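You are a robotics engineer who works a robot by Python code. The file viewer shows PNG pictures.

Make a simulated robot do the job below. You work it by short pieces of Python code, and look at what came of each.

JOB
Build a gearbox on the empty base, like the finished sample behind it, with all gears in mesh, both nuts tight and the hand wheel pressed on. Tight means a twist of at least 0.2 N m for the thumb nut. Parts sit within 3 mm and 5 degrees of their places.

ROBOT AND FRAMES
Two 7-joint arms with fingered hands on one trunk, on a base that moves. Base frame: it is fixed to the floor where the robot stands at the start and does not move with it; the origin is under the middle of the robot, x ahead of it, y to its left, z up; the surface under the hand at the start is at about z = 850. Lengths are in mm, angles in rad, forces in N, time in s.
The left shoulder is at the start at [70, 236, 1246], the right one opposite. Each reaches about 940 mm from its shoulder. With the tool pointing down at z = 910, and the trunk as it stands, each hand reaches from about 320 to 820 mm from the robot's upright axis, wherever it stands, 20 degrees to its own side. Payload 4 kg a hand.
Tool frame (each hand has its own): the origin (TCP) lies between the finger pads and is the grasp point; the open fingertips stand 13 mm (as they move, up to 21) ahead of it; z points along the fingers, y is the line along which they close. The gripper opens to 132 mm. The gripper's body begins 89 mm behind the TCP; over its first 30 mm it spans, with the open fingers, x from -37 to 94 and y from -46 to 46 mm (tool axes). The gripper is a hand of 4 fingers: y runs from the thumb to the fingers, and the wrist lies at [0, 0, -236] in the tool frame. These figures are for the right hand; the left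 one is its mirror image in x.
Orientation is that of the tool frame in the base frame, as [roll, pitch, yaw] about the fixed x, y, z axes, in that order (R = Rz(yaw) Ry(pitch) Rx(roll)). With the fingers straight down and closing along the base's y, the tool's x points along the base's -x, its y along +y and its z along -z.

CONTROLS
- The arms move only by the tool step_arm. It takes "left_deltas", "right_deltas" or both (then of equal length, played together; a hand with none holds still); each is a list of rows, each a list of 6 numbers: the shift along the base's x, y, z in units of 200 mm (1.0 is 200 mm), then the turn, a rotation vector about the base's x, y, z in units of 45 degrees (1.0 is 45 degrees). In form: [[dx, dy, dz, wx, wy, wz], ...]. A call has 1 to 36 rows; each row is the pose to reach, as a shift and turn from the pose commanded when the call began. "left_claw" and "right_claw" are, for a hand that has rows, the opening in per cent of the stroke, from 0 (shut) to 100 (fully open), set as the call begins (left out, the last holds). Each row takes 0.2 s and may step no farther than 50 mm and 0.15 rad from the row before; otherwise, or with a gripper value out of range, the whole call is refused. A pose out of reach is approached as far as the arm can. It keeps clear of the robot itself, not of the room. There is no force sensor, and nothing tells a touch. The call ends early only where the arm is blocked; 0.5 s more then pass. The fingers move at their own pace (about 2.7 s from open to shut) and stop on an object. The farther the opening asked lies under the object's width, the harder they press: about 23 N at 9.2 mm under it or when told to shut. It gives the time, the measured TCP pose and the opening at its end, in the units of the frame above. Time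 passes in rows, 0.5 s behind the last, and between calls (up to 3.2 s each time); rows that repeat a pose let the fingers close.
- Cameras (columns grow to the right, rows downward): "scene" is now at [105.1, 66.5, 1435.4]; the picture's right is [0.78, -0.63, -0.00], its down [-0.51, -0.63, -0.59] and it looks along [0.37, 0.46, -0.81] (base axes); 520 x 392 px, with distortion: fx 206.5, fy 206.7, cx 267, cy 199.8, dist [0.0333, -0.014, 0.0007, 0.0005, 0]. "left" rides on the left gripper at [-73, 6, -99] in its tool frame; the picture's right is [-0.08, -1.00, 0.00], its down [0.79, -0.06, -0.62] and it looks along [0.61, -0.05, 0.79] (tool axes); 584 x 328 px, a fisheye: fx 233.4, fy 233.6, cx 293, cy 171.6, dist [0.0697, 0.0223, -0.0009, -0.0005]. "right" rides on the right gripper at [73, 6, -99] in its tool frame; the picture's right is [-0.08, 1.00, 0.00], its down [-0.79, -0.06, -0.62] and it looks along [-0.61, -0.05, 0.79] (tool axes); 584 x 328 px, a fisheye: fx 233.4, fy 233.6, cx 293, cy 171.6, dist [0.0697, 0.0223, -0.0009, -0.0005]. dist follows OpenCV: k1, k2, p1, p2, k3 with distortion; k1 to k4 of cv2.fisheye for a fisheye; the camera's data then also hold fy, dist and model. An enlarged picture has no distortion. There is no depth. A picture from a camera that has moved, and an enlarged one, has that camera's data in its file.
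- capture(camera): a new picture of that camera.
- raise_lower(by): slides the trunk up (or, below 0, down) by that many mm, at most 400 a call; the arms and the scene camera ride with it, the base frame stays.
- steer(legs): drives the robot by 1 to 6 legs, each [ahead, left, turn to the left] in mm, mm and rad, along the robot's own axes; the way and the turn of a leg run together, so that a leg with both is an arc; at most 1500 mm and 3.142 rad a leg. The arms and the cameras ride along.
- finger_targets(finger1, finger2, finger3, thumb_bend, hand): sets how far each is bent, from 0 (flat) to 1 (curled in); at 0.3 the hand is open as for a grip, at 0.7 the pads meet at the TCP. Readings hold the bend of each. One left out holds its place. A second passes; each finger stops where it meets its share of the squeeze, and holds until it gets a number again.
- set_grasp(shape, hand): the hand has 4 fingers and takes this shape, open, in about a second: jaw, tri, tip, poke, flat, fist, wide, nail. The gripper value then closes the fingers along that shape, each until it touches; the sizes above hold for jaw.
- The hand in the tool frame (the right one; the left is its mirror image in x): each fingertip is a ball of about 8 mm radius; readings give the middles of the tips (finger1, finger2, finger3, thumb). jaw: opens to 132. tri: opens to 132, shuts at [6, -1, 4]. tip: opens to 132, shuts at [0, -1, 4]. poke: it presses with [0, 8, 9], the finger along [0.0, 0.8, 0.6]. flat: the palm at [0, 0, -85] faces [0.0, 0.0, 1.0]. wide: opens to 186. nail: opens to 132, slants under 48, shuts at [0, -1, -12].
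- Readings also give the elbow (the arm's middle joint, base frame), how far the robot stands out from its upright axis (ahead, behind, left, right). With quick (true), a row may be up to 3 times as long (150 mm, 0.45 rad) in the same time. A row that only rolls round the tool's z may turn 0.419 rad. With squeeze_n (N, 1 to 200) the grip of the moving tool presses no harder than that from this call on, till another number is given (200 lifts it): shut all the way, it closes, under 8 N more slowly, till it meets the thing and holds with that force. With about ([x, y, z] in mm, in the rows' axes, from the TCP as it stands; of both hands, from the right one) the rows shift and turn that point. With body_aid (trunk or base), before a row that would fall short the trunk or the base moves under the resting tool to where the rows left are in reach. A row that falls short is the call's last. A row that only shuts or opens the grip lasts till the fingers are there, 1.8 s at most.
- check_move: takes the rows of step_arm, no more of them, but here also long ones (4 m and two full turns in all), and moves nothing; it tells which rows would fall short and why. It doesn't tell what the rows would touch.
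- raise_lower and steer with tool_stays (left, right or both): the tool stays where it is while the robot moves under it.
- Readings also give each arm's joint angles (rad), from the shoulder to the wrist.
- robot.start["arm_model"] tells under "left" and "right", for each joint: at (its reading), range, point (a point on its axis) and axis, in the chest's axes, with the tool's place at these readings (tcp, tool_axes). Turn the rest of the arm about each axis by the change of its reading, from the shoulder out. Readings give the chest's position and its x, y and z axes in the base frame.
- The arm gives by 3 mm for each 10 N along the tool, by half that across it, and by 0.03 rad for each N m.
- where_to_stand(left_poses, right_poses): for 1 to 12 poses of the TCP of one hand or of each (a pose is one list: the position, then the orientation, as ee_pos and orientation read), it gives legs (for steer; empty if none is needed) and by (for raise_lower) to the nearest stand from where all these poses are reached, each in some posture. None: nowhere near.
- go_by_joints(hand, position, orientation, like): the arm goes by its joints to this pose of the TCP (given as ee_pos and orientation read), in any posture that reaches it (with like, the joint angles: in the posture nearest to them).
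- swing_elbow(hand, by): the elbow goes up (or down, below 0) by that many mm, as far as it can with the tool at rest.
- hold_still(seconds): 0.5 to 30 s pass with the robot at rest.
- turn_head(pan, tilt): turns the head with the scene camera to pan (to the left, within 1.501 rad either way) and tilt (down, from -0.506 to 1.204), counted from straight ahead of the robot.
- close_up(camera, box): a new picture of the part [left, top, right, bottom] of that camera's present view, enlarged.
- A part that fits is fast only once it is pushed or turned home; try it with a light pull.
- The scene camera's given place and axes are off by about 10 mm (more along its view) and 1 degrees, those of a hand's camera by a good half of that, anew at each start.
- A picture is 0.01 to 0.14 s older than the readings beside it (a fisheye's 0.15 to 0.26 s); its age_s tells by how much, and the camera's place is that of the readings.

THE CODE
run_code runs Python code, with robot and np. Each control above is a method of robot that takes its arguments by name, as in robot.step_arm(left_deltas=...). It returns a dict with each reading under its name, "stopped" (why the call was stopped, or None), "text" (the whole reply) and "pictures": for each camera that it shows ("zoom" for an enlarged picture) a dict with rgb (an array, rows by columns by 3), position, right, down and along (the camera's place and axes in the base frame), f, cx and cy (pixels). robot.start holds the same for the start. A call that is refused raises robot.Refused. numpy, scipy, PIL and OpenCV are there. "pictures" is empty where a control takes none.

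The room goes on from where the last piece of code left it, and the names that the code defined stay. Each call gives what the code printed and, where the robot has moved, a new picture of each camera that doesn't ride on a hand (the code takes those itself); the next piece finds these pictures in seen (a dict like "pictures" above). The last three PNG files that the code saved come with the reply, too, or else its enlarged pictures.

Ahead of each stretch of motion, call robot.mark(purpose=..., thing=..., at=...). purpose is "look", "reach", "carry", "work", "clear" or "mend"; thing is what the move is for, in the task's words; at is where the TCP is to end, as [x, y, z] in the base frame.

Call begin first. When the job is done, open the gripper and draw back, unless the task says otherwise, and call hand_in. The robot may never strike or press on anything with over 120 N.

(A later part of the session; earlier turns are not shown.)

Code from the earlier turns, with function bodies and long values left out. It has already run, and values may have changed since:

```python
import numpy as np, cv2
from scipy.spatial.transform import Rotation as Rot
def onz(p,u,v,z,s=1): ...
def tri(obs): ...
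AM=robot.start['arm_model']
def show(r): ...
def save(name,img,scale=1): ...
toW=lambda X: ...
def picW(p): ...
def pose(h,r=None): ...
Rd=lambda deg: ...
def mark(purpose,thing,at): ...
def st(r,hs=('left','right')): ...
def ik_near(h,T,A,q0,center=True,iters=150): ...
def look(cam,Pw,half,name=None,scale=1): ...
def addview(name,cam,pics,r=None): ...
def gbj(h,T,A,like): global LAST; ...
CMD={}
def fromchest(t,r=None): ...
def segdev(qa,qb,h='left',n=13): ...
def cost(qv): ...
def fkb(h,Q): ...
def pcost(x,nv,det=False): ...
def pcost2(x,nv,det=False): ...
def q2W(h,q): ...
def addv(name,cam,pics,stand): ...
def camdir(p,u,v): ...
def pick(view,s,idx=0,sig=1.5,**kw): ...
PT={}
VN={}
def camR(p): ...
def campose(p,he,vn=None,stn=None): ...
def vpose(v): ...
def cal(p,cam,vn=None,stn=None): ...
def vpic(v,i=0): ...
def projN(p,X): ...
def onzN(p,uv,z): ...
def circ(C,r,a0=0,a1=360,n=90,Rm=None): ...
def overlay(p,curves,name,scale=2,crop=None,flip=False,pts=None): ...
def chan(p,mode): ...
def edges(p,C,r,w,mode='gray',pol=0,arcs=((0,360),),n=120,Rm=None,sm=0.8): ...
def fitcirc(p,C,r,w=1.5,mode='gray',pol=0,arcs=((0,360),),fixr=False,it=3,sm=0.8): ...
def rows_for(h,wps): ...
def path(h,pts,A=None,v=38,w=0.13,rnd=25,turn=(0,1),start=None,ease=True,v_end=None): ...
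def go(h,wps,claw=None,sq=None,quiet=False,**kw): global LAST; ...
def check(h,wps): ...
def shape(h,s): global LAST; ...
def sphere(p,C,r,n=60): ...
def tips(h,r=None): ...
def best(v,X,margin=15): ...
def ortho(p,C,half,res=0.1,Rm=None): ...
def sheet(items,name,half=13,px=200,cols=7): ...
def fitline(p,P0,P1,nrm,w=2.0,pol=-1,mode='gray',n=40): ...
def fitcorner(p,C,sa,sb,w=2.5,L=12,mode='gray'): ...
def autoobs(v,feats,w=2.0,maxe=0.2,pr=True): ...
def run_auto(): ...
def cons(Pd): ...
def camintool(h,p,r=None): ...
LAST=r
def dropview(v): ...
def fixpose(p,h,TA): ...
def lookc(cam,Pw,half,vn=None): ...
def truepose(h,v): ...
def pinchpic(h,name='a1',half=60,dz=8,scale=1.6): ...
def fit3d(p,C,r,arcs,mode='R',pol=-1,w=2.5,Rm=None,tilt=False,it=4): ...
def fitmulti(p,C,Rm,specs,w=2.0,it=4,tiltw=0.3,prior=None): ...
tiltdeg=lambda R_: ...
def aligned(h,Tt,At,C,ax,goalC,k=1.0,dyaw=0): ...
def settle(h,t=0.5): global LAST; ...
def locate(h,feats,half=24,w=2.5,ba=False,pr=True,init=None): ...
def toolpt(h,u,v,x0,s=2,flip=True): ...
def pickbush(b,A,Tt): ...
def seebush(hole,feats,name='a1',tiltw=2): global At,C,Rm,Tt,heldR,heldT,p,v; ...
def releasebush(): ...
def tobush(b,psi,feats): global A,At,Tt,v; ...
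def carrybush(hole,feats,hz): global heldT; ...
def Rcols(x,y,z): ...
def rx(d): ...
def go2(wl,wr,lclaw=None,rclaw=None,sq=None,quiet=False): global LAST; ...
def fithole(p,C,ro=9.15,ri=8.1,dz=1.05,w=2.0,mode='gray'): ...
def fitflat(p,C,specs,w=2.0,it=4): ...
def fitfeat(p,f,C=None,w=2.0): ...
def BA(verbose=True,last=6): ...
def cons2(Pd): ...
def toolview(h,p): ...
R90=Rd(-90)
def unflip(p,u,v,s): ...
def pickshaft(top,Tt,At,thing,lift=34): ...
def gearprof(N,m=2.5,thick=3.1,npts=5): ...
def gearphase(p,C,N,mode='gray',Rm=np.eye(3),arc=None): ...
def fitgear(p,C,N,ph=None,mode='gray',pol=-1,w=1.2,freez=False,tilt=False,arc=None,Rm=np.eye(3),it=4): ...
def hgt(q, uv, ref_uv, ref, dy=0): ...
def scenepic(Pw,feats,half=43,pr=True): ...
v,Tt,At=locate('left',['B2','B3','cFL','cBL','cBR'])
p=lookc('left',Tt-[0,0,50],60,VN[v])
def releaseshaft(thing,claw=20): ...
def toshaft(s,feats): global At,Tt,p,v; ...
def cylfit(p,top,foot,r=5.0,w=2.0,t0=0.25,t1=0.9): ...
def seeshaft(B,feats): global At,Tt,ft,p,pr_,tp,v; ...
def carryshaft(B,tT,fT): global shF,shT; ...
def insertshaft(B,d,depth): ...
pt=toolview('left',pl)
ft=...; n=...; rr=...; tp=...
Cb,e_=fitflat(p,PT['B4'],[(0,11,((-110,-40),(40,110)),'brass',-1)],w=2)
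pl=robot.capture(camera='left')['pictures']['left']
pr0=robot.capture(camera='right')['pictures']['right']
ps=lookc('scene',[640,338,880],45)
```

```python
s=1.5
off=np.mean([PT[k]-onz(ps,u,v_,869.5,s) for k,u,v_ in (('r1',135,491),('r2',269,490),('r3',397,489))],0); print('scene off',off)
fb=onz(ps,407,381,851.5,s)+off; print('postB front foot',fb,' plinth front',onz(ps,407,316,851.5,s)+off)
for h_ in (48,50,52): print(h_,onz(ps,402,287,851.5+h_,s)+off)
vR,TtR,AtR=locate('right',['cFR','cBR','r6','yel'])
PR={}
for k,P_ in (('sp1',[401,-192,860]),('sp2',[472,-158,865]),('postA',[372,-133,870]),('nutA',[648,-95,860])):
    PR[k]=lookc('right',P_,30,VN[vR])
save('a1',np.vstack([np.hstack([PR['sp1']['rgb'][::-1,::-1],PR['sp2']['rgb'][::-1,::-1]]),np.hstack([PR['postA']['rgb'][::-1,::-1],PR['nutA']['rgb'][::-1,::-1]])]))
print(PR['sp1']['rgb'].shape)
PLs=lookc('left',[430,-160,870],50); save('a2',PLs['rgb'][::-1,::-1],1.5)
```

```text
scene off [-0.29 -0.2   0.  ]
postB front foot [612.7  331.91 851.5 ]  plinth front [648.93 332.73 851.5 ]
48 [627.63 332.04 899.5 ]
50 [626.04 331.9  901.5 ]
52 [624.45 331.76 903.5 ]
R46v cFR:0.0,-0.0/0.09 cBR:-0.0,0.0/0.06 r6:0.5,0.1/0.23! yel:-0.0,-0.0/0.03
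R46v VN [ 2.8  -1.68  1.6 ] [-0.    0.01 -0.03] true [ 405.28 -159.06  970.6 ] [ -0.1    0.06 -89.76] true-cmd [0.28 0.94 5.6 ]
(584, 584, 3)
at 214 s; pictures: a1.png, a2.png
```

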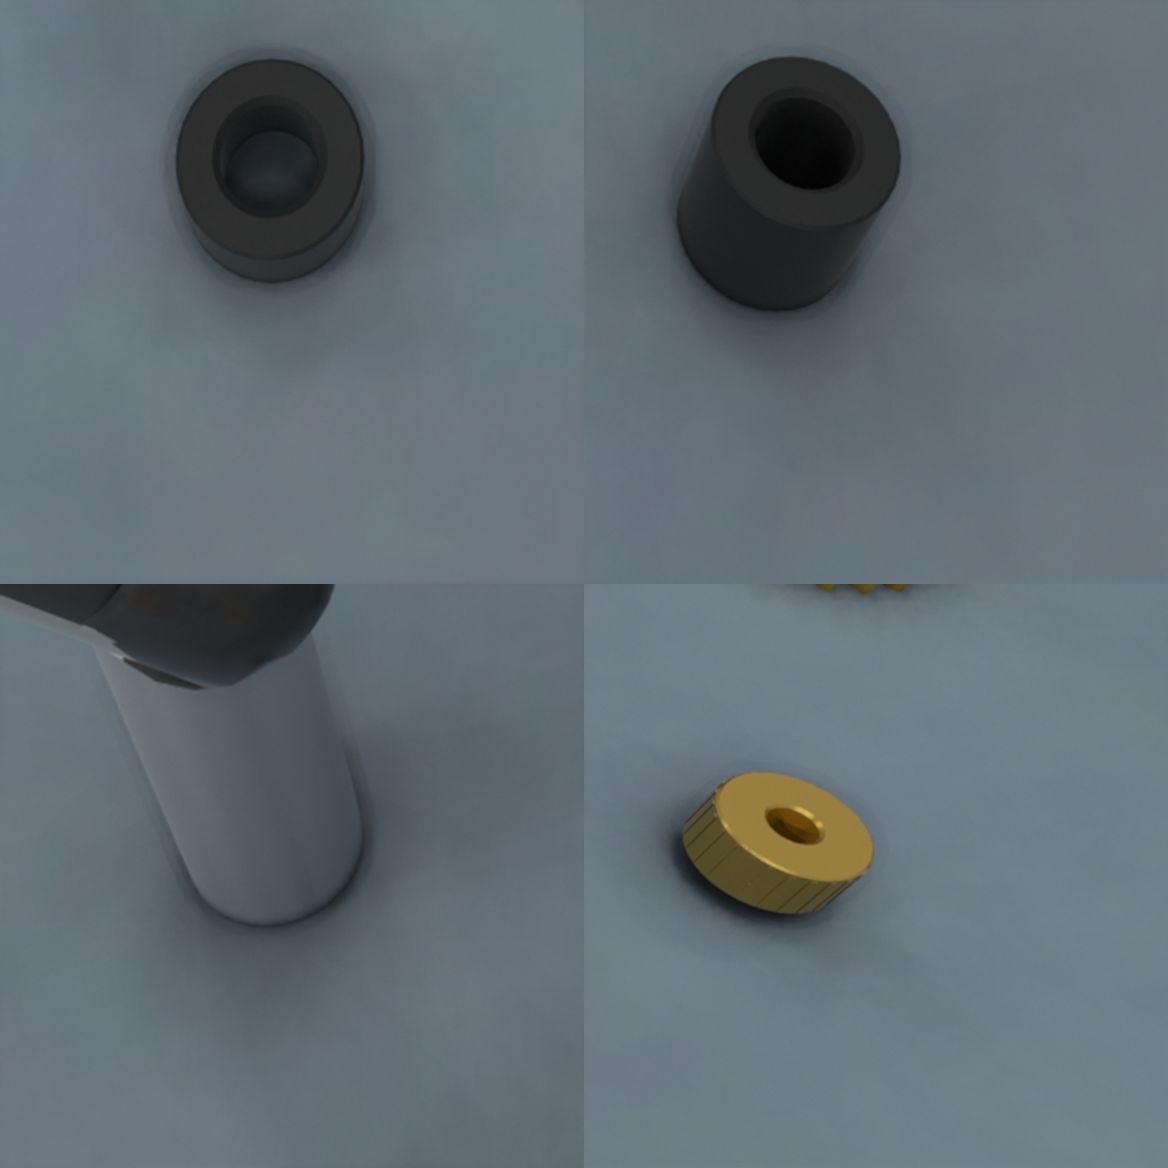

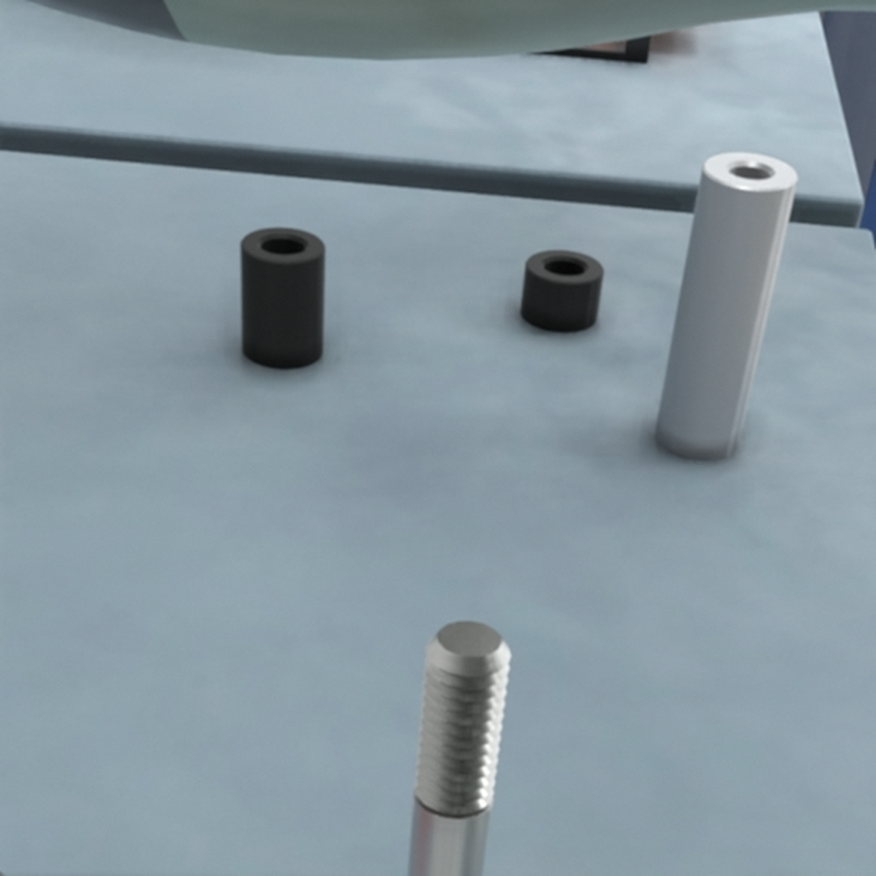

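```python
def uf(p,u,v_,s=1): 
    a,b=unflip(p,u,v_,s); return (p,a,b,s)
print('sp1',tri([uf(PR['sp1'],270,157),uf(PLs,564,266,1.5)]))
print('sp2',tri([uf(PR['sp2'],806-584,142),uf(PLs,283,245,1.5)]))
def oz(p,u,v_,z,s=1):
    a,b=unflip(p,u,v_,s); return onz(p,a,b,z,s)
print('sp1 foot edge',oz(PR['sp1'],272,282,851.5),oz(PLs,560,331,851.5,1.5))
print('sp2 foot edge',oz(PR['sp2'],776-584,310,851.5),oz(PLs,282,366,851.5,1.5))
print('post foot edge',oz(PR['postA'],266,924-584,851.5),oz(PLs,697,458,851.5,1.5))
for h_ in (50,55,60): print(h_,oz(PLs,750,171,851.5+h_,1.5))
for h_ in (10,12,14): print('nutA',h_,oz(PR['nutA'],795-584,826-584,851.5+h_))
```

```text
sp1 (array([ 398.96, -180.72,  861.81]), [0.77, 0.77])
sp2 (array([ 466.17, -146.59,  873.92]), [0.86, 0.86])
sp1 foot edge [ 399.03 -190.74  851.5 ] [ 397.56 -168.48  851.5 ]
sp2 foot edge [ 465.93 -156.43  851.5 ] [ 464.11 -135.35  851.5 ]
post foot edge [ 365.52 -130.45  851.5 ] [ 364.9  -108.64  851.5 ]
50 [ 362.79 -133.39  901.5 ]
55 [ 364.74 -117.95  906.5 ]
60 [ 366.7  -102.52  911.5 ]
nutA 10 [641.88 -85.5  861.5 ]
nutA 12 [639.61 -86.9  863.5 ]
nutA 14 [637.34 -88.29 865.5 ]
at 214 s; pictures: none, as the robot has not moved
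```

```python
PT['sp1']=np.array([399.0,-180.7,862.5]); PT['sp2']=np.array([466.0,-146.5,873.5]); PT['postA']=np.array([365.3,-120.3,906.]); PT['postB']=np.array([622.6,331.8,906.]); PT['nutA']=np.array([640.,-86.7,863.5])
print(LAST['right_fingertips'],LAST['right_bend'],LAST['right_finger_gap'])
Tr,Ar=pose('right'); pr1=lookc('right',Tr,75); ptR=toolview('right',pr1)
tips=[Ar.T@(toW(x)-Tr) for x in LAST['right_fingertips']] if np.abs(np.array(LAST['right_fingertips'])).max()>200 else [np.array(x) for x in LAST['right_fingertips']]
print(np.round(tips,1))
overlay(ptR,[sphere(ptR,R90@t,8) for t in tips],'a1',1.8,flip=True)
print(AM['right']['range'],AM['left']['range'])
```

```text
[[23.1, 101.4, -11.2], [0.2, 24.0, 5.0], [-23.3, 102.6, -12.2], [-0.1, -25.3, 3.9]] [0.01, 0.61, 0.01, 0.61] 31.7
[[ 23.1 101.4 -11.2]
 [  0.2  24.    5. ]
 [-23.3 102.6 -12.2]
 [ -0.1 -25.3   3.9]]
[[-1.15192, 2.96706], [-0.40143, 2.56563], [-2.56563, 2.56563], [0.03491, 2.51327], [-1.46608, 1.46608], [-2.00713, 2.00713], [-3.00197, 3.00197]] [[-1.15192, 2.96706], [-0.40143, 2.56563], [-2.56563, 2.56563], [0.03491, 2.51327], [-1.46608, 1.46608], [-2.00713, 2.00713], [-3.00197, 3.00197]]
at 214 s; pictures: a1.png
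```

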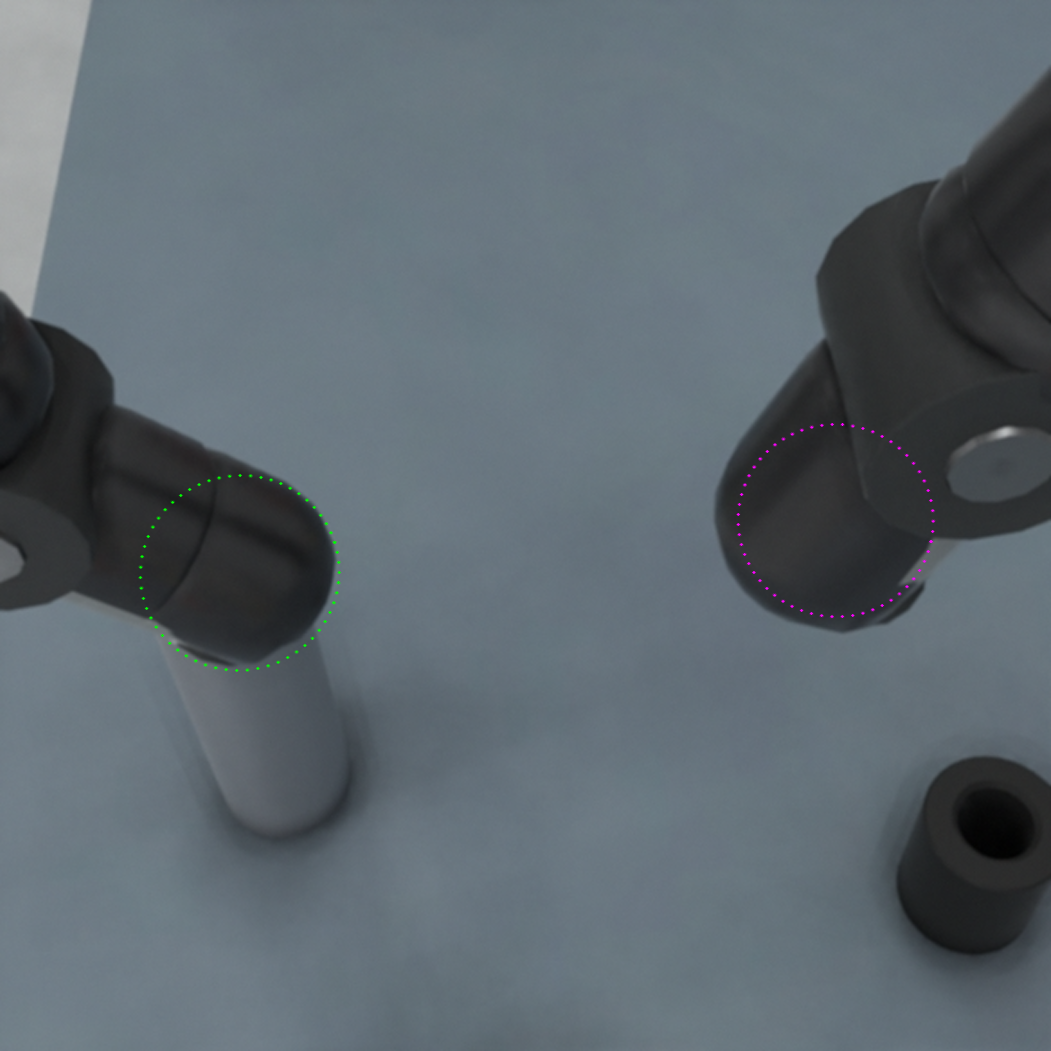

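```python
q=lookc('right',[415,206,915],18,VN[vR]); Tl,Al=pose('left')
tl=[Tl+Al@np.array(x) for x in LAST['left_fingertips']]; print(LAST['left_fingertips'])
overlay(q,[sphere(q,t,8) for t in tl],'a1',1.8,flip=True)
```

```text
[[-23.1, 77.4, 3.7], [-0.5, 11.1, 5.7], [23.1, 76.8, 3.6], [0.3, -10.9, 3.4]]
at 214 s; pictures: a1.png
```

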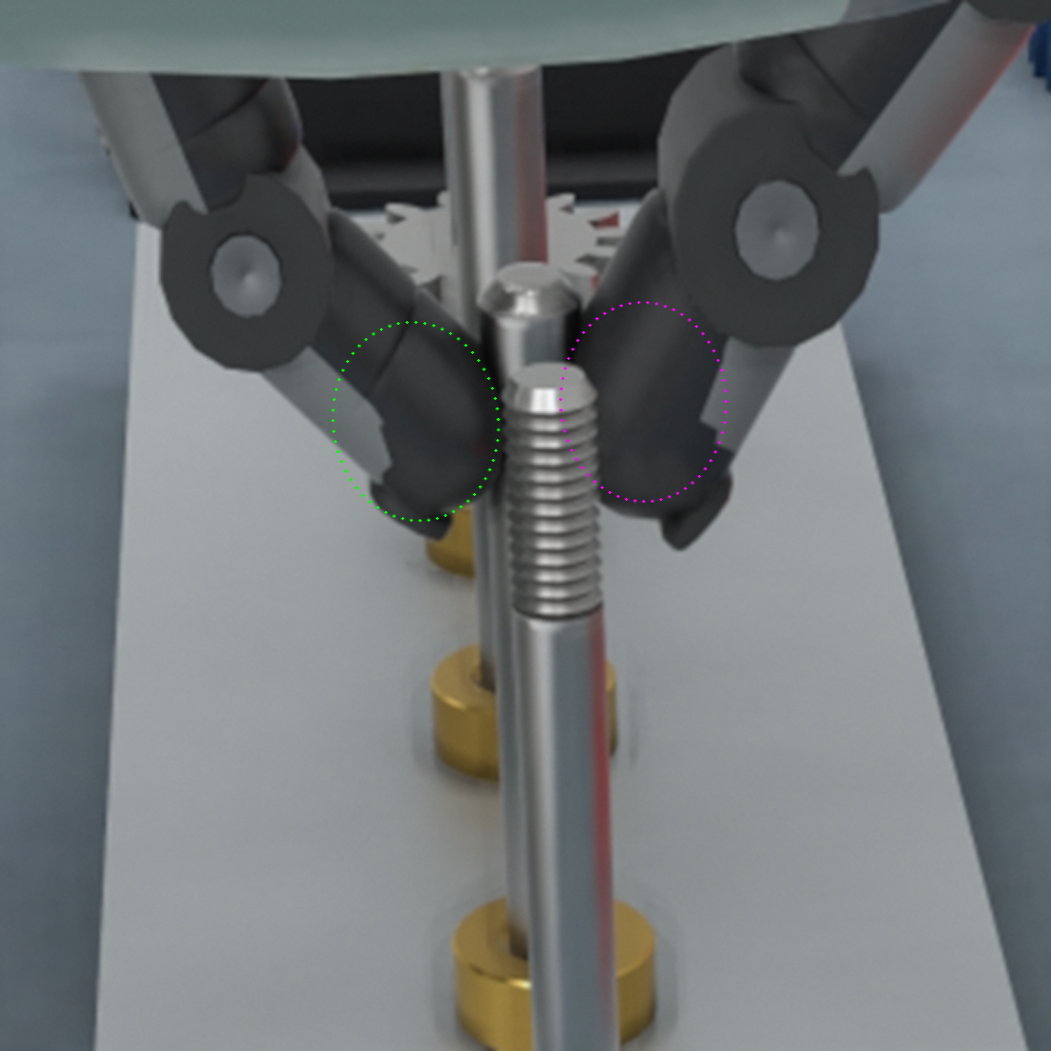

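```python
def pad(w,n): return list(w)+[w[-1]]*(n-len(w))
def stretch(h,w,n):
    """the same path in n rows"""
    W=[CMD[h]]+list(w); out=[]
    for x in np.linspace(0,len(w),n+1)[1:]:
        i=min(int(x),len(w)-1); f=x-i; (T0,A0),(T1,A1)=W[i],W[i+1]
        out.append((T0+(T1-T0)*f,Rot.from_rotvec(Rot.from_matrix(A1@A0.T).as_rotvec()*f).as_matrix()@A0))
    return out
releaseshaft('shaft',claw=26)
T0=CMD['left'][0]; AL=Rd(-160); gL=PT['postB']-AL@np.array([0,-1.5,0])+[0,0,26]
wl=path('left',[[T0[0],T0[1],988],[gL[0]-25,gL[1]-15,985],gL],AL,v=36,rnd=28,turn=(0.2,0.85))
dR=CMD['right'][0]-TtR; gR=PT['sp1']+[0,0,30]+dR
wr=path('right',[gR+[0,0,50],gR],Rd(-90),v=25,rnd=20)
print(check('left',wl)); print(check('right',wr))
n=max(len(wl),len(wr)); mark('reach','post',gL)
r=go2(stretch('left',wl,n),stretch('right',wr,n),rclaw=25); settle('right')
```

```text
every row is in reach
left fingertips at the last pose, as now bent (base frame): [[370.0, 652.0, 945.0], [408.0, 580.0, 927.0], [337.0, 620.0, 944.0], [444.0, 544.0, 928.0]]
every row is in reach
right fingertips at the last pose, as now bent (base frame): [[352.0, -61.0, 900.0], [413.0, -7.0, 884.0], [333.0, -19.0, 900.0], [459.0, 14.0, 885.0]]
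t=219.0 left T=[623.42 332.84 932.6 ] rxyz=[  -0.32   -0.11 -159.92] gap=34.9 q=[1.765, 0.031, -2.239, 1.241, -0.993, 0.387, -1.534]
t=219.0 right T=[ 396.51 -180.61  889.1 ] rxyz=[ -0.21   0.06 -89.73] gap=32.3 q=[1.728, 1.464, -2.154, 1.925, -1.161, -0.131, -1.147]
    meas-cmd [ 1.34 -0.36  0.6 ] [-2.21  1.03  2.2 ]
t=219.5 right T=[ 396.59 -180.43  889.3 ] rxyz=[ -0.09   0.17 -89.73] gap=32.3 q=[1.728, 1.464, -2.154, 1.925, -1.162, -0.129, -1.147]
    meas-cmd [-2.13  1.22  2.4 ]
at 219 s; pictures: scene
```

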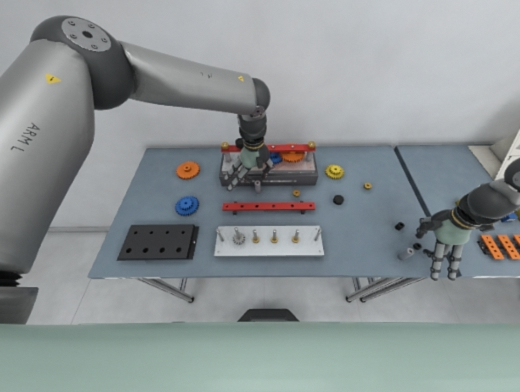

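```python
pl=robot.capture(camera='left')['pictures']['left']; save('a0',pl['rgb'][::-1,::-1],2)
ps=lookc('scene',[670,350,980],45); save('a1',ps['rgb'],1.6)
print(toW(pl['position']))
vR,TtR,AtR=locate('right',['cFR','cBR','yel'])
p=lookc('right',PT['sp1']+[0,0,12],60,VN[vR])
overlay(p,[circ(PT['sp1'],10),circ(PT['sp1'],6.2),circ(PT['sp1']-[0,0,11],10)],'a2',1.6,flip=True)
```

```text
[ 691.13  362.79 1030.7 ]
R47v cFR:0.0,-0.1/0.14 cBR:0.0,0.1/0.10 yel:-0.0,-0.0/0.07
R47v VN [ 1.5  -0.17  0.28] [-0.14  0.02 -0.06] true [ 398.13 -180.84  889.4 ] [ -0.11   0.04 -89.79] true-cmd [-0.59  0.8   2.5 ]
at 219 s; pictures: a0.png, a1.png, a2.png
```

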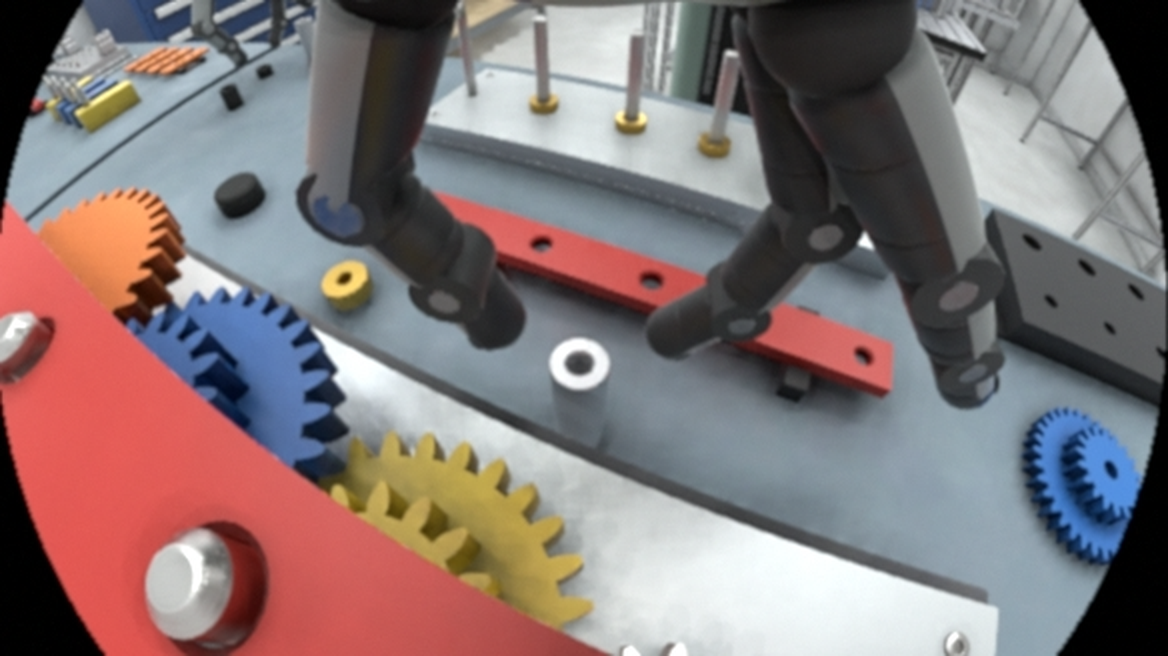

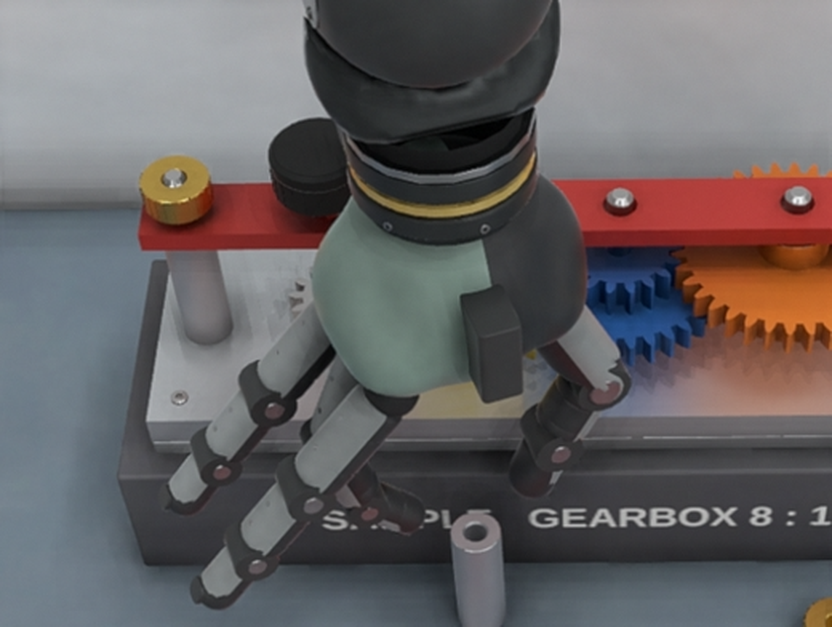

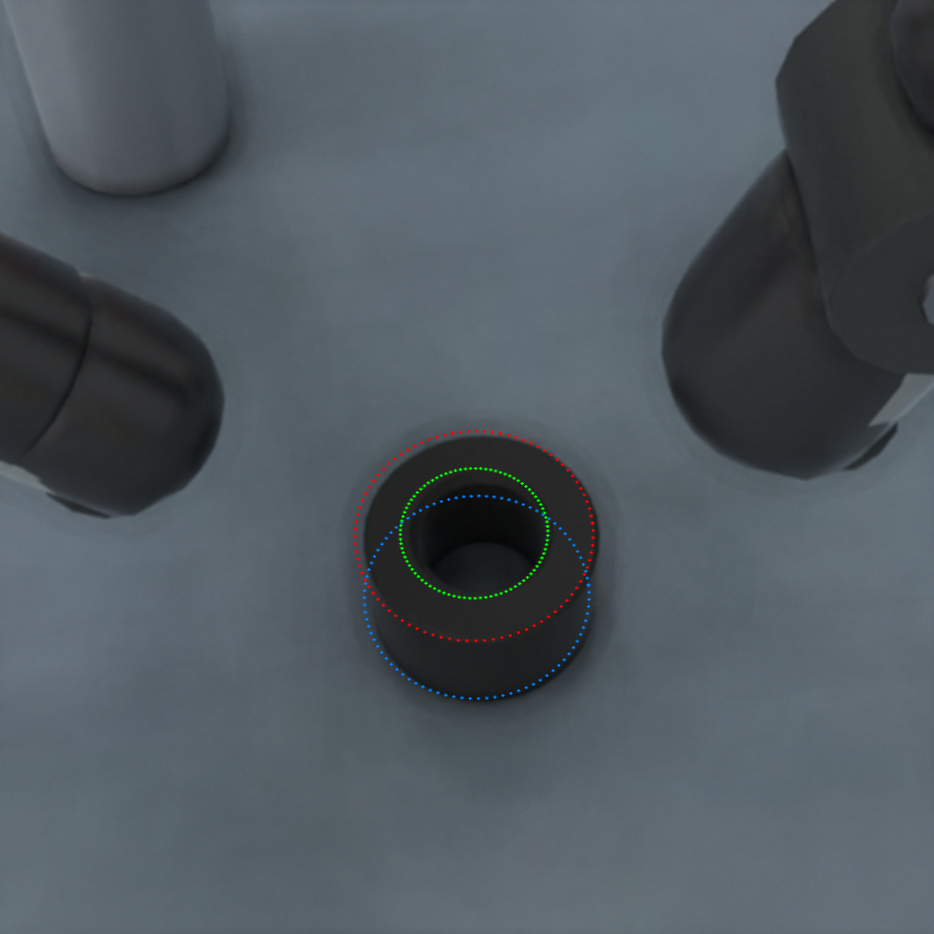

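```python
Cs,e_=fitflat(p,PT['sp1']+[.6,-.3,0],[(0,10,((-110,110),),'gray',1),(-11,10,((120,240),),'gray',1)],w=1.2); print('sp1',Cs,e_)
vL,TtL,AtL=locate('left',['r1','r3','r4','B2','B3','B4','blue'])
pL=lookc('left',PT['postB'],45,VN[vL])
Cp,Rp,res,E=fitmulti(pL,PT['postB'],np.eye(3),[(0,10,((-100,100),),'gray',-1)],w=3,tiltw=50,prior=(906,0.05)); print(Cp,res)
Cp2,e_=fitflat(pL,PT['postB'],[(0,10,((-100,100),),'gray',-1)],w=3); print(Cp2,e_)
overlay(pL,[circ(Cp2,10),circ(Cp2,4.4),circ(Cp2-[0,0,54.5],10)],'a1',1.6,flip=True)
# the sample's shaft tops
P0=cal(fixpose(picW(pl),'left',pose('left')),'left',VN[vL])
a_,b_=unflip(P0,12,340,2)
print('sample blue shaft top',tri([(P0,a_,b_,2),(ps,620,196,1.6)]))
for z in (995,1000,1005): print('wheel',z,onz(ps,320,148,z,1.6),onz(ps,270,150,z,1.6))
# shaft tops
ims=[]
for k in ('B2','B3','B4'):
    q=lookc('left',PT[k]+[0,0,55],16,VN[vL]); ims.append(overlay(q,[circ([*PT[k][:2],937],2.5),circ([*PT[k][:2],934.5],5)],None,0.7,flip=True))
save('a2',np.hstack(ims))
```

```text
sp1 [ 399.59 -181.15  862.5 ] 0.08478500439278136
L48v r1:0.2,-0.3/0.09 r3:-0.0,0.1/0.03 r4:0.0,0.1/0.06 B2:0.3,-0.1/0.18 B3:-0.3,0.3/0.18 B4:-0.1,-0.1/0.15 blue:-0.1,0.3/0.13
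L48v VN [-1.19 -0.13  0.3 ] [ 0.06 -0.16 -0.29] true [622.44 333.38 932.96] [  -0.33    0.06 -160.1 ] true-cmd [0.35 0.17 0.96]
[619.22 329.96 900.58] [(-0.0, 0.02)]
[622.68 331.52 906.  ] 0.10666547161189222
sample blue shaft top (array([710.12, 274.51, 997.83]), [0.69, 0.69])
wheel 995 [743.12 390.93 995.  ] [742.27 410.42 995.  ]
wheel 1000 [ 737.29  389.93 1000.  ] [ 736.45  409.23 1000.  ]
wheel 1005 [ 731.46  388.94 1005.  ] [ 730.62  408.04 1005.  ]
at 219 s; pictures: a1.png, a2.png
```

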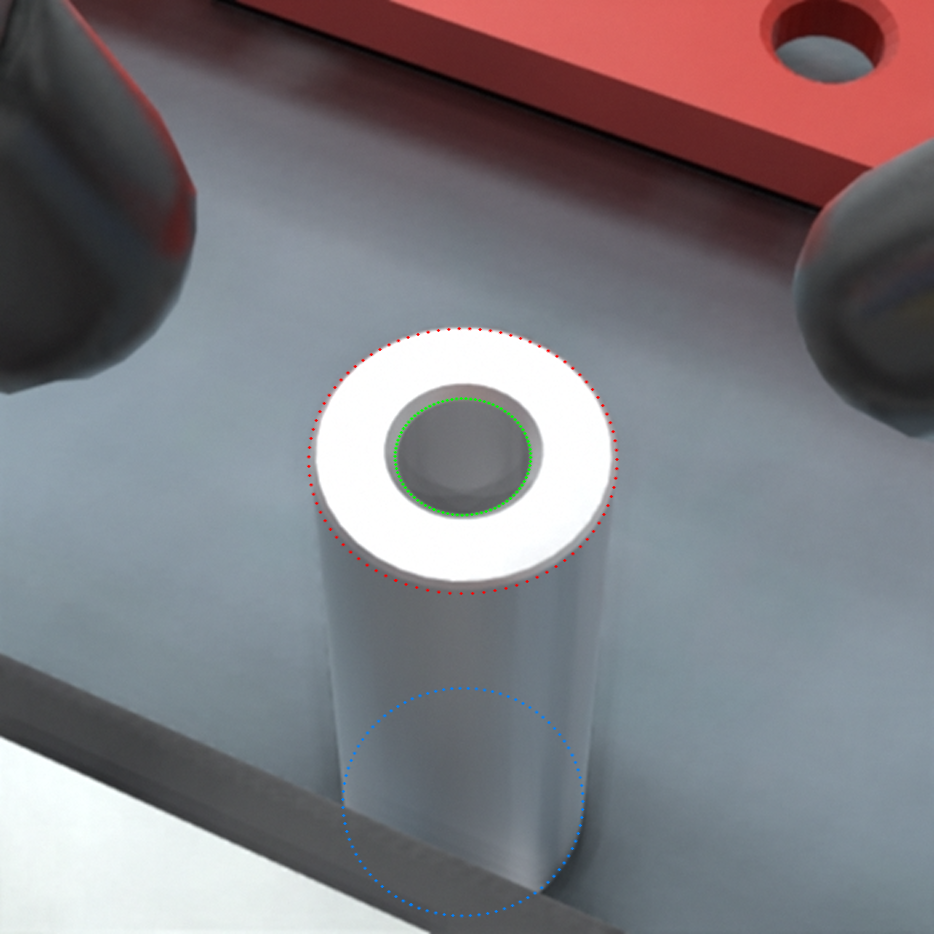

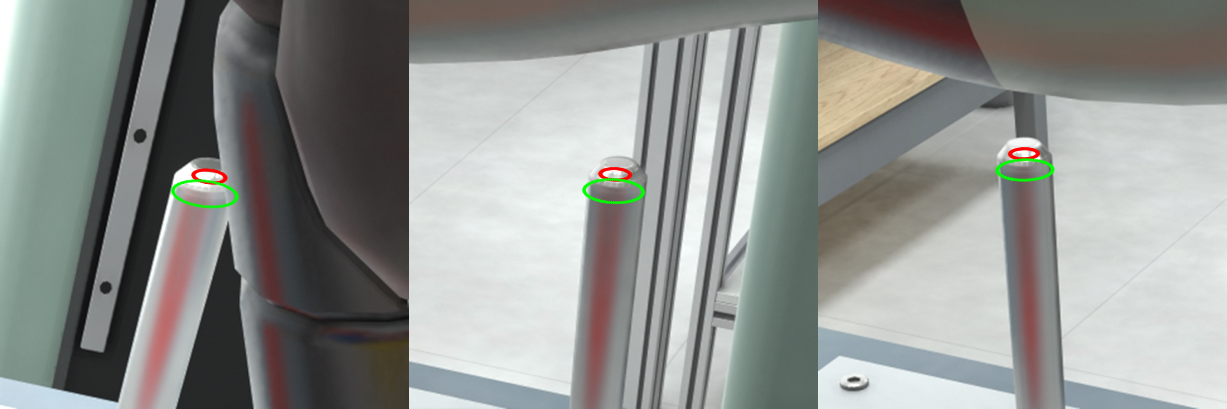

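```python
PT['postB']=np.array([622.7,331.5,906.]); PT['sp1']=Cs.copy()
def tilt_y(A,deg): return A@Rot.from_euler('y',deg,degrees=True).as_matrix()
AL=min([tilt_y(Rd(-160),s) for s in (25,-25)],key=lambda A:(A@[0,0,-100])[0]); print(AL@[-94,0,-89],AL@[0,0,-236])
gL=PT['postB']-[0,0,12]-AL@np.array([0.6,-1.0,4.5])+(CMD['left'][0]-TtL)
gR=np.array([Cs[0]+0.5,Cs[1],867.9])+(CMD['right'][0]-TtR)
wl=path('left',[gL+[0,0,20],gL],AL,v=10,w=0.11,rnd=5,turn=(0,0.5)); wr=path('right',[gR+[0,0,12],gR],v=8,rnd=5)
print(check('left',wl)); n=max(len(wl),len(wr)); mark('reach','post and short spacer',gL)
r=go2(stretch('left',wl,n),stretch('right',wr,n))
pinchpic('left','a0',60,0,1.3); pinchpic('right','a1',60,0,1.3)
```

```text
[ 44.71  16.27 120.39] [-93.72 -34.11 213.89]
every row is in reach
left fingertips at the last pose, as now bent (base frame): [[364.0, 645.0, 918.0], [409.0, 580.0, 893.0], [335.0, 615.0, 899.0], [445.0, 544.0, 894.0]]
t=221.3 left T=[620.32 332.07 897.4 ] rxyz=[  -0.03   24.69 -160.09] gap=34.9 q=[1.688, 0.014, -2.199, 1.497, -1.072, -0.258, -1.288]
t=221.3 right T=[ 398.12 -179.26  867.7 ] rxyz=[ -0.09   0.17 -89.73] gap=32.3 q=[1.684, 1.436, -2.171, 1.894, -1.1, -0.136, -1.155]
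    meas-cmd [-0.41  0.27  0.03] [-2.56  2.7   2.3 ]
at 221 s; pictures: scene, a0.png, a1.png
```

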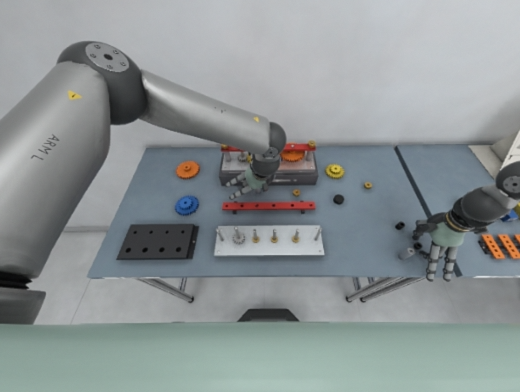

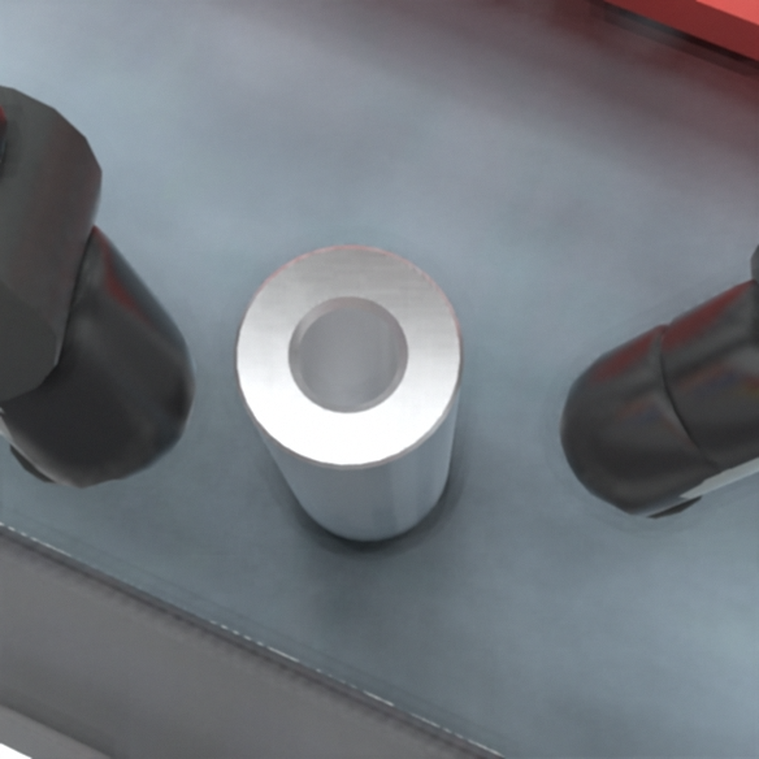

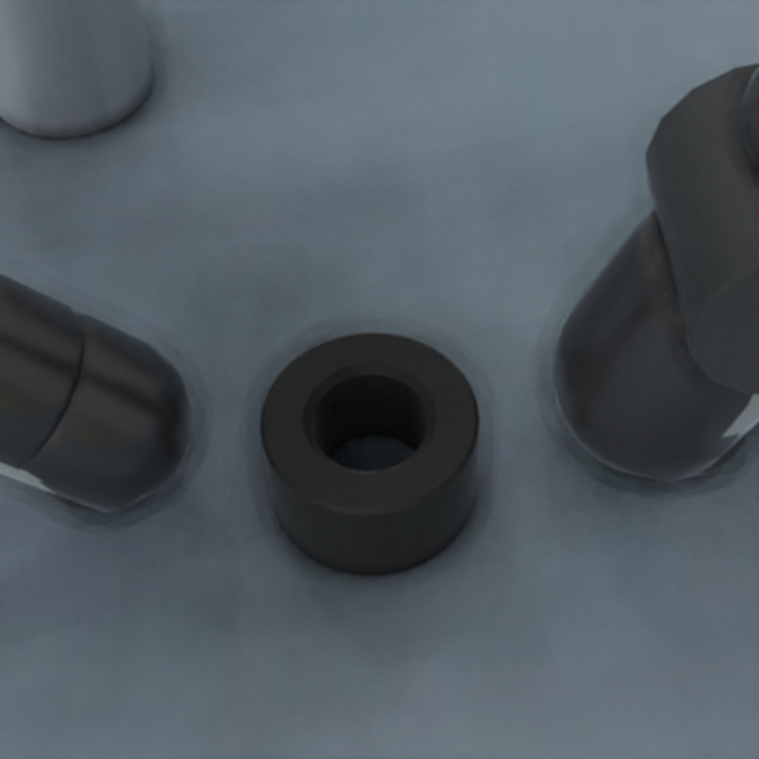

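```python
Tl,Al=pose('left'); pl=lookc('left',Tl,60)
Cp,e_=fitflat(pl,PT['postB'],[(0,9.9,((0,360),),'gray',0)],w=4); print(Cp,e_)
Cp,Rp,res,E=fitmulti(pl,Cp,np.eye(3),[(0,9.9,((-100,100),),'gray',0),(-54,9.9,((140,220),),'gray',0),(0,5.1,((0,360),),'gray',1)],w=1.5,tiltw=50); print(Cp,res)
print('axis point 12 under top, tool frame',Al.T@(Cp-[0,0,12]-Tl))
overlay(pl,[circ(Cp,10),circ(Cp-[0,0,54.5],10),circ(Cp-[0,0,12],10)]+[sphere(pl,Tl+Al@np.array(x),8) for x in LAST['left_fingertips'][1::2]],'a1',1.6,flip=True); print(LAST['left_fingertips'])
```

```text
[620.85 329.9  906.  ] 0.14984932982429022
[621.15 329.99 905.4 ] [(-0.23, 0.15), (0.0, 0.03), (0.06, 0.05)]
axis point 12 under top, tool frame [ 1.6  -2.25  3.66]
[[-23.1, 103.3, -12.3], [0.3, 25.1, 4.6], [23.1, 102.1, -11.6], [-0.2, -25.6, 4.0]]
at 221 s; pictures: a1.png
```

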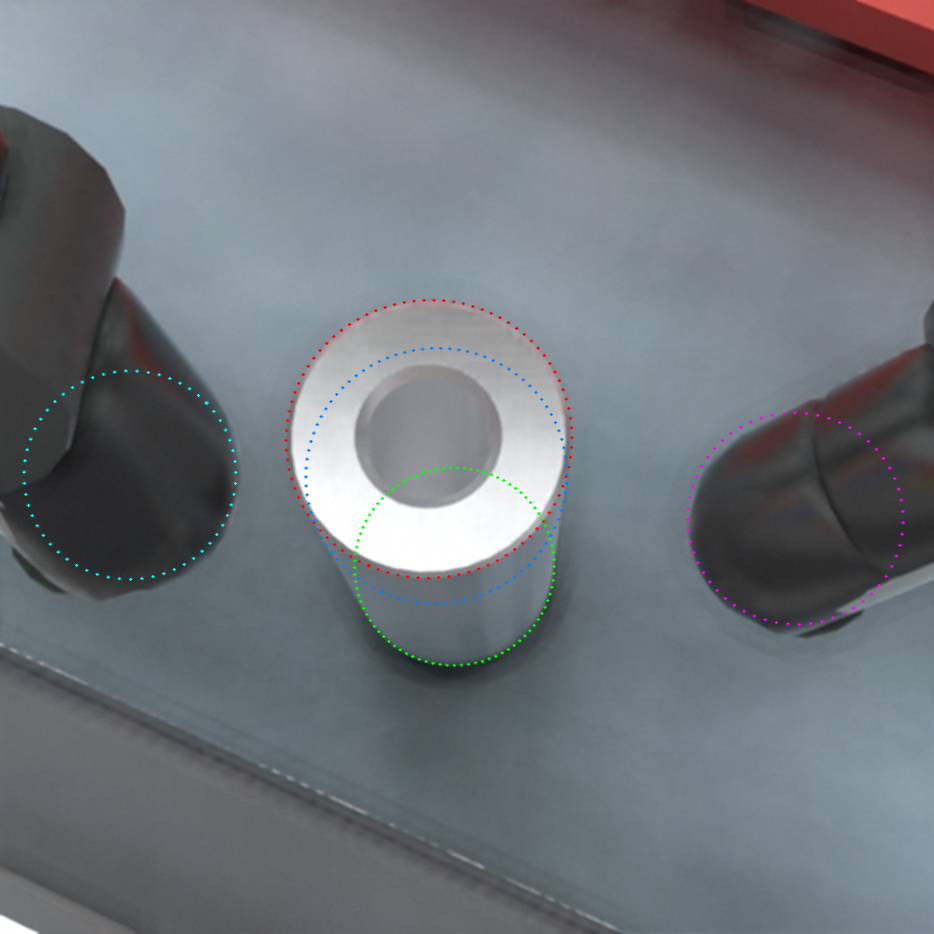

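```python
TL,AL=CMD['left']; TR,AR=CMD['right']
TL=TL+Rd(-160)@np.array([2.0,-1.9,0])
r=go2([(TL,AL)]*4,[(TR,AR)]*4,lclaw=0,rclaw=0,sq=10)
if r['left_finger_gap']>21 or r['right_finger_gap']>21: r=go2([(TL,AL)]*2,[(TR,AR)]*2)
mark('carry','post and short spacer',TL+[0,0,30])
r=go2([(TL+[0,0,z],AL) for z in (3,8,15,22,28,31)],[(TR+[0,0,z],AR) for z in (3,8,15,22,28,31)])
pinchpic('left','a0',60,-10,1.3); pinchpic('right','a1',60,0,1.3)
```

```text
t=222.5 left T=[619.56 330.66 896.7 ] rxyz=[  -0.09   24.64 -159.98] gap=15.9 q=[1.686, 0.007, -2.197, 1.496, -1.073, -0.258, -1.283]
t=222.5 right T=[ 398.33 -179.03  868.  ] rxyz=[ -0.09   0.17 -89.73] gap=14.9 q=[1.684, 1.435, -2.171, 1.894, -1.1, -0.136, -1.154]
    meas-cmd [ 0.06  1.33 -0.67] [-2.35  2.93  2.6 ]
t=224.0 left T=[619.22 328.73 928.6 ] rxyz=[  -0.09   24.64 -159.98] gap=17.2 q=[1.744, 0.026, -2.159, 1.545, -1.119, -0.227, -1.267]
t=224.0 right T=[ 398.18 -179.84  898.9 ] rxyz=[ -0.09   0.17 -89.73] gap=11.2 q=[1.735, 1.475, -2.117, 1.937, -1.204, -0.12, -1.138]
    meas-cmd [-0.28 -0.61  0.23] [-2.5   2.12  2.5 ]
at 224 s; pictures: scene, a0.png, a1.png
```

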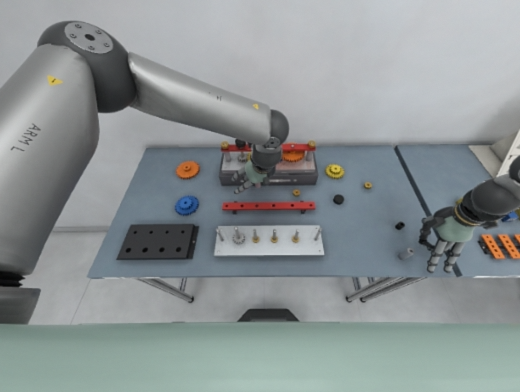

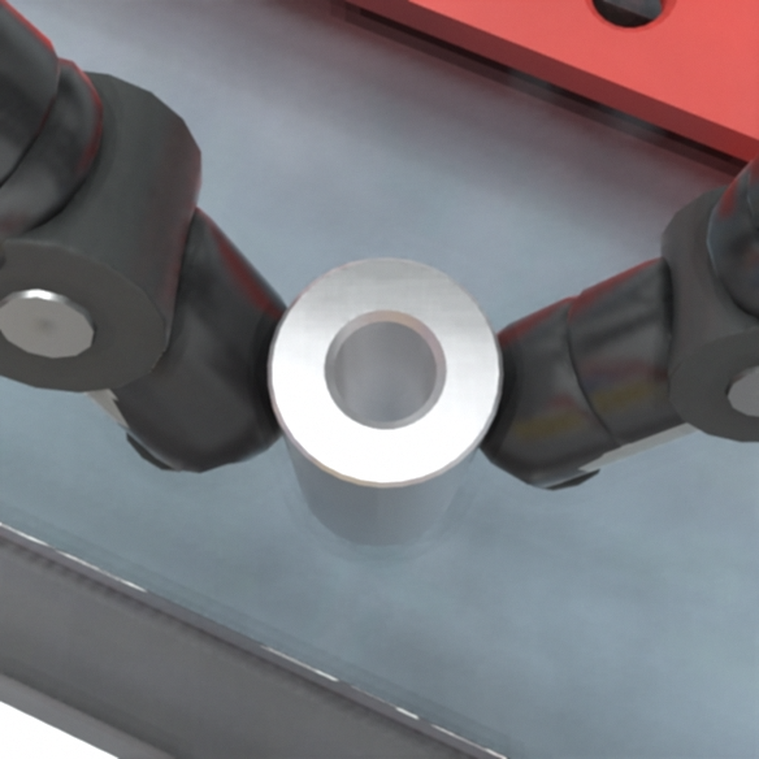

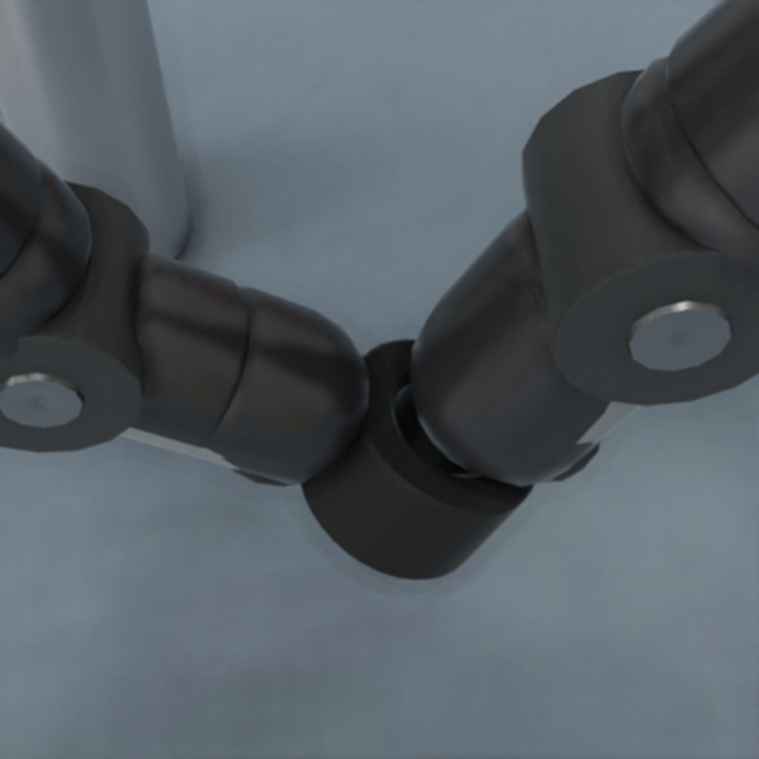

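```python
Tr,Ar=pose('right'); p=lookc('right',Tr-[0,0,5],45)
best=None
for tl in (30,40,50):
    R0=Rot.from_euler('y',tl,degrees=True).as_matrix(); C0=Tr+np.array([4,0,-10.])
    C_,R_,res,E=fitmulti(p,C0,R0,[(-11,10,((110,260),),'gray',1),(0,9.7,((130,220),),'gray',0)],w=2.5,tiltw=1.0,prior=(C0[2],0.1))
    print(C_-Tr,R_[:,2],res)
R0=Rot.from_euler('y',40,degrees=True).as_matrix(); C0=Tr+np.array([4,0,-10.])
overlay(p,[circ(C0,10,Rm=R0),circ(C0-11*R0[:,2],10,Rm=R0),circ(C0,5.2,Rm=R0),circ(PT['sp1'],10)],'a1',1.6,flip=True)
print(LAST['right_fingertips'])
```

```text
[ 6.04 -6.15  2.03] [ 0.51 -0.01  0.86] [(0.01, 0.14), (0.01, 0.22)]
[  6.74 -12.59  12.21] [ 0.55 -0.14  0.82] [(0.01, 0.14), (-0.04, 0.3)]
[  6.85 -44.01  66.27] [ 0.49 -0.45  0.74] [(0.01, 0.25), (0.0, 0.19)]
[[22.9, 84.1, 2.2], [-0.6, 7.8, 3.0], [-22.8, 83.8, 1.8], [0.3, -12.6, 3.2]]
at 224 s; pictures: a1.png
```

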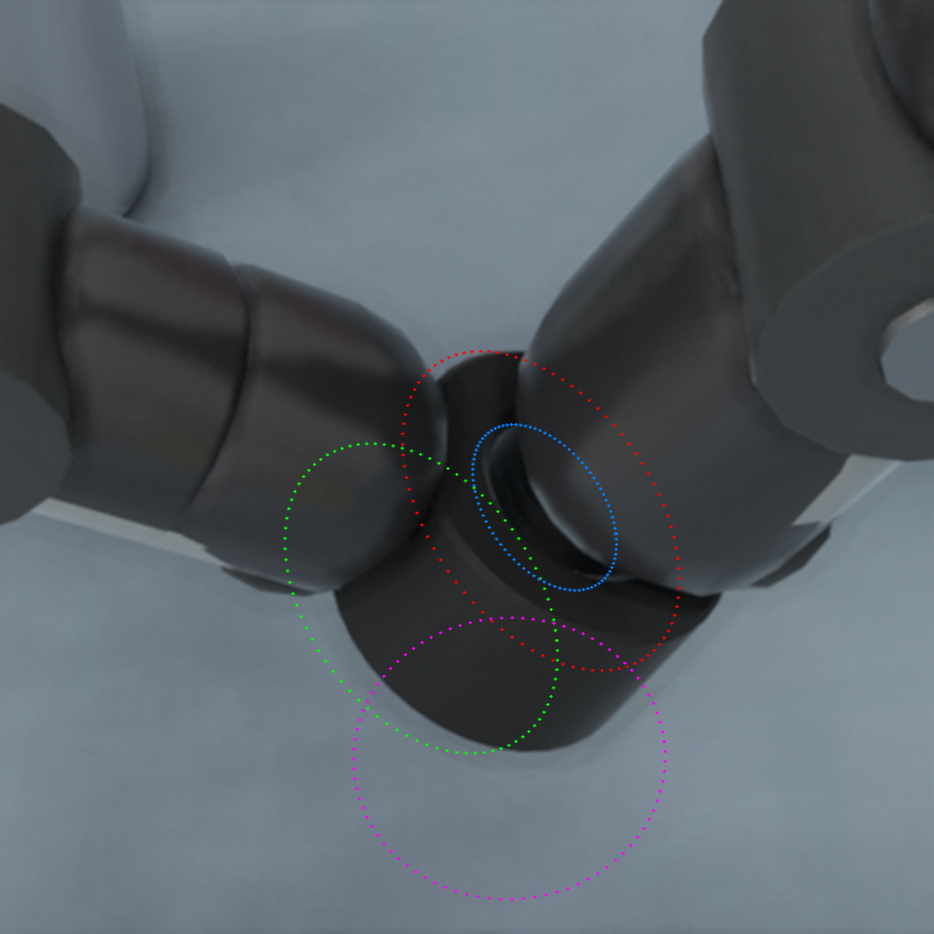

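```python
TR,AR=CMD['right']; mark('mend','short spacer',TR-[0,0,24])
go('right',[(TR-[0,0,z],AR) for z in (5,12,18,22,24)],quiet=True)
pinchpic('right','a0',60,0,1.1)
TR=CMD['right'][0]
go('right',[(TR+[0,0,z],AR) for z in (0.3,1,2.5,6,13,20,24)],claw=25)
pinchpic('right','a1',60,-15,1.1)
```

```text
t=227.8 right T=[ 397.43 -180.27  897.6 ] rxyz=[ -0.09   0.17 -89.73] gap=31.7 q=[1.717, 1.475, -2.096, 1.934, -1.208, -0.12, -1.141]
    meas-cmd [-3.25  1.69  1.2 ] [0.17 0.09 0.27]
at 228 s; pictures: scene, a0.png, a1.png
```

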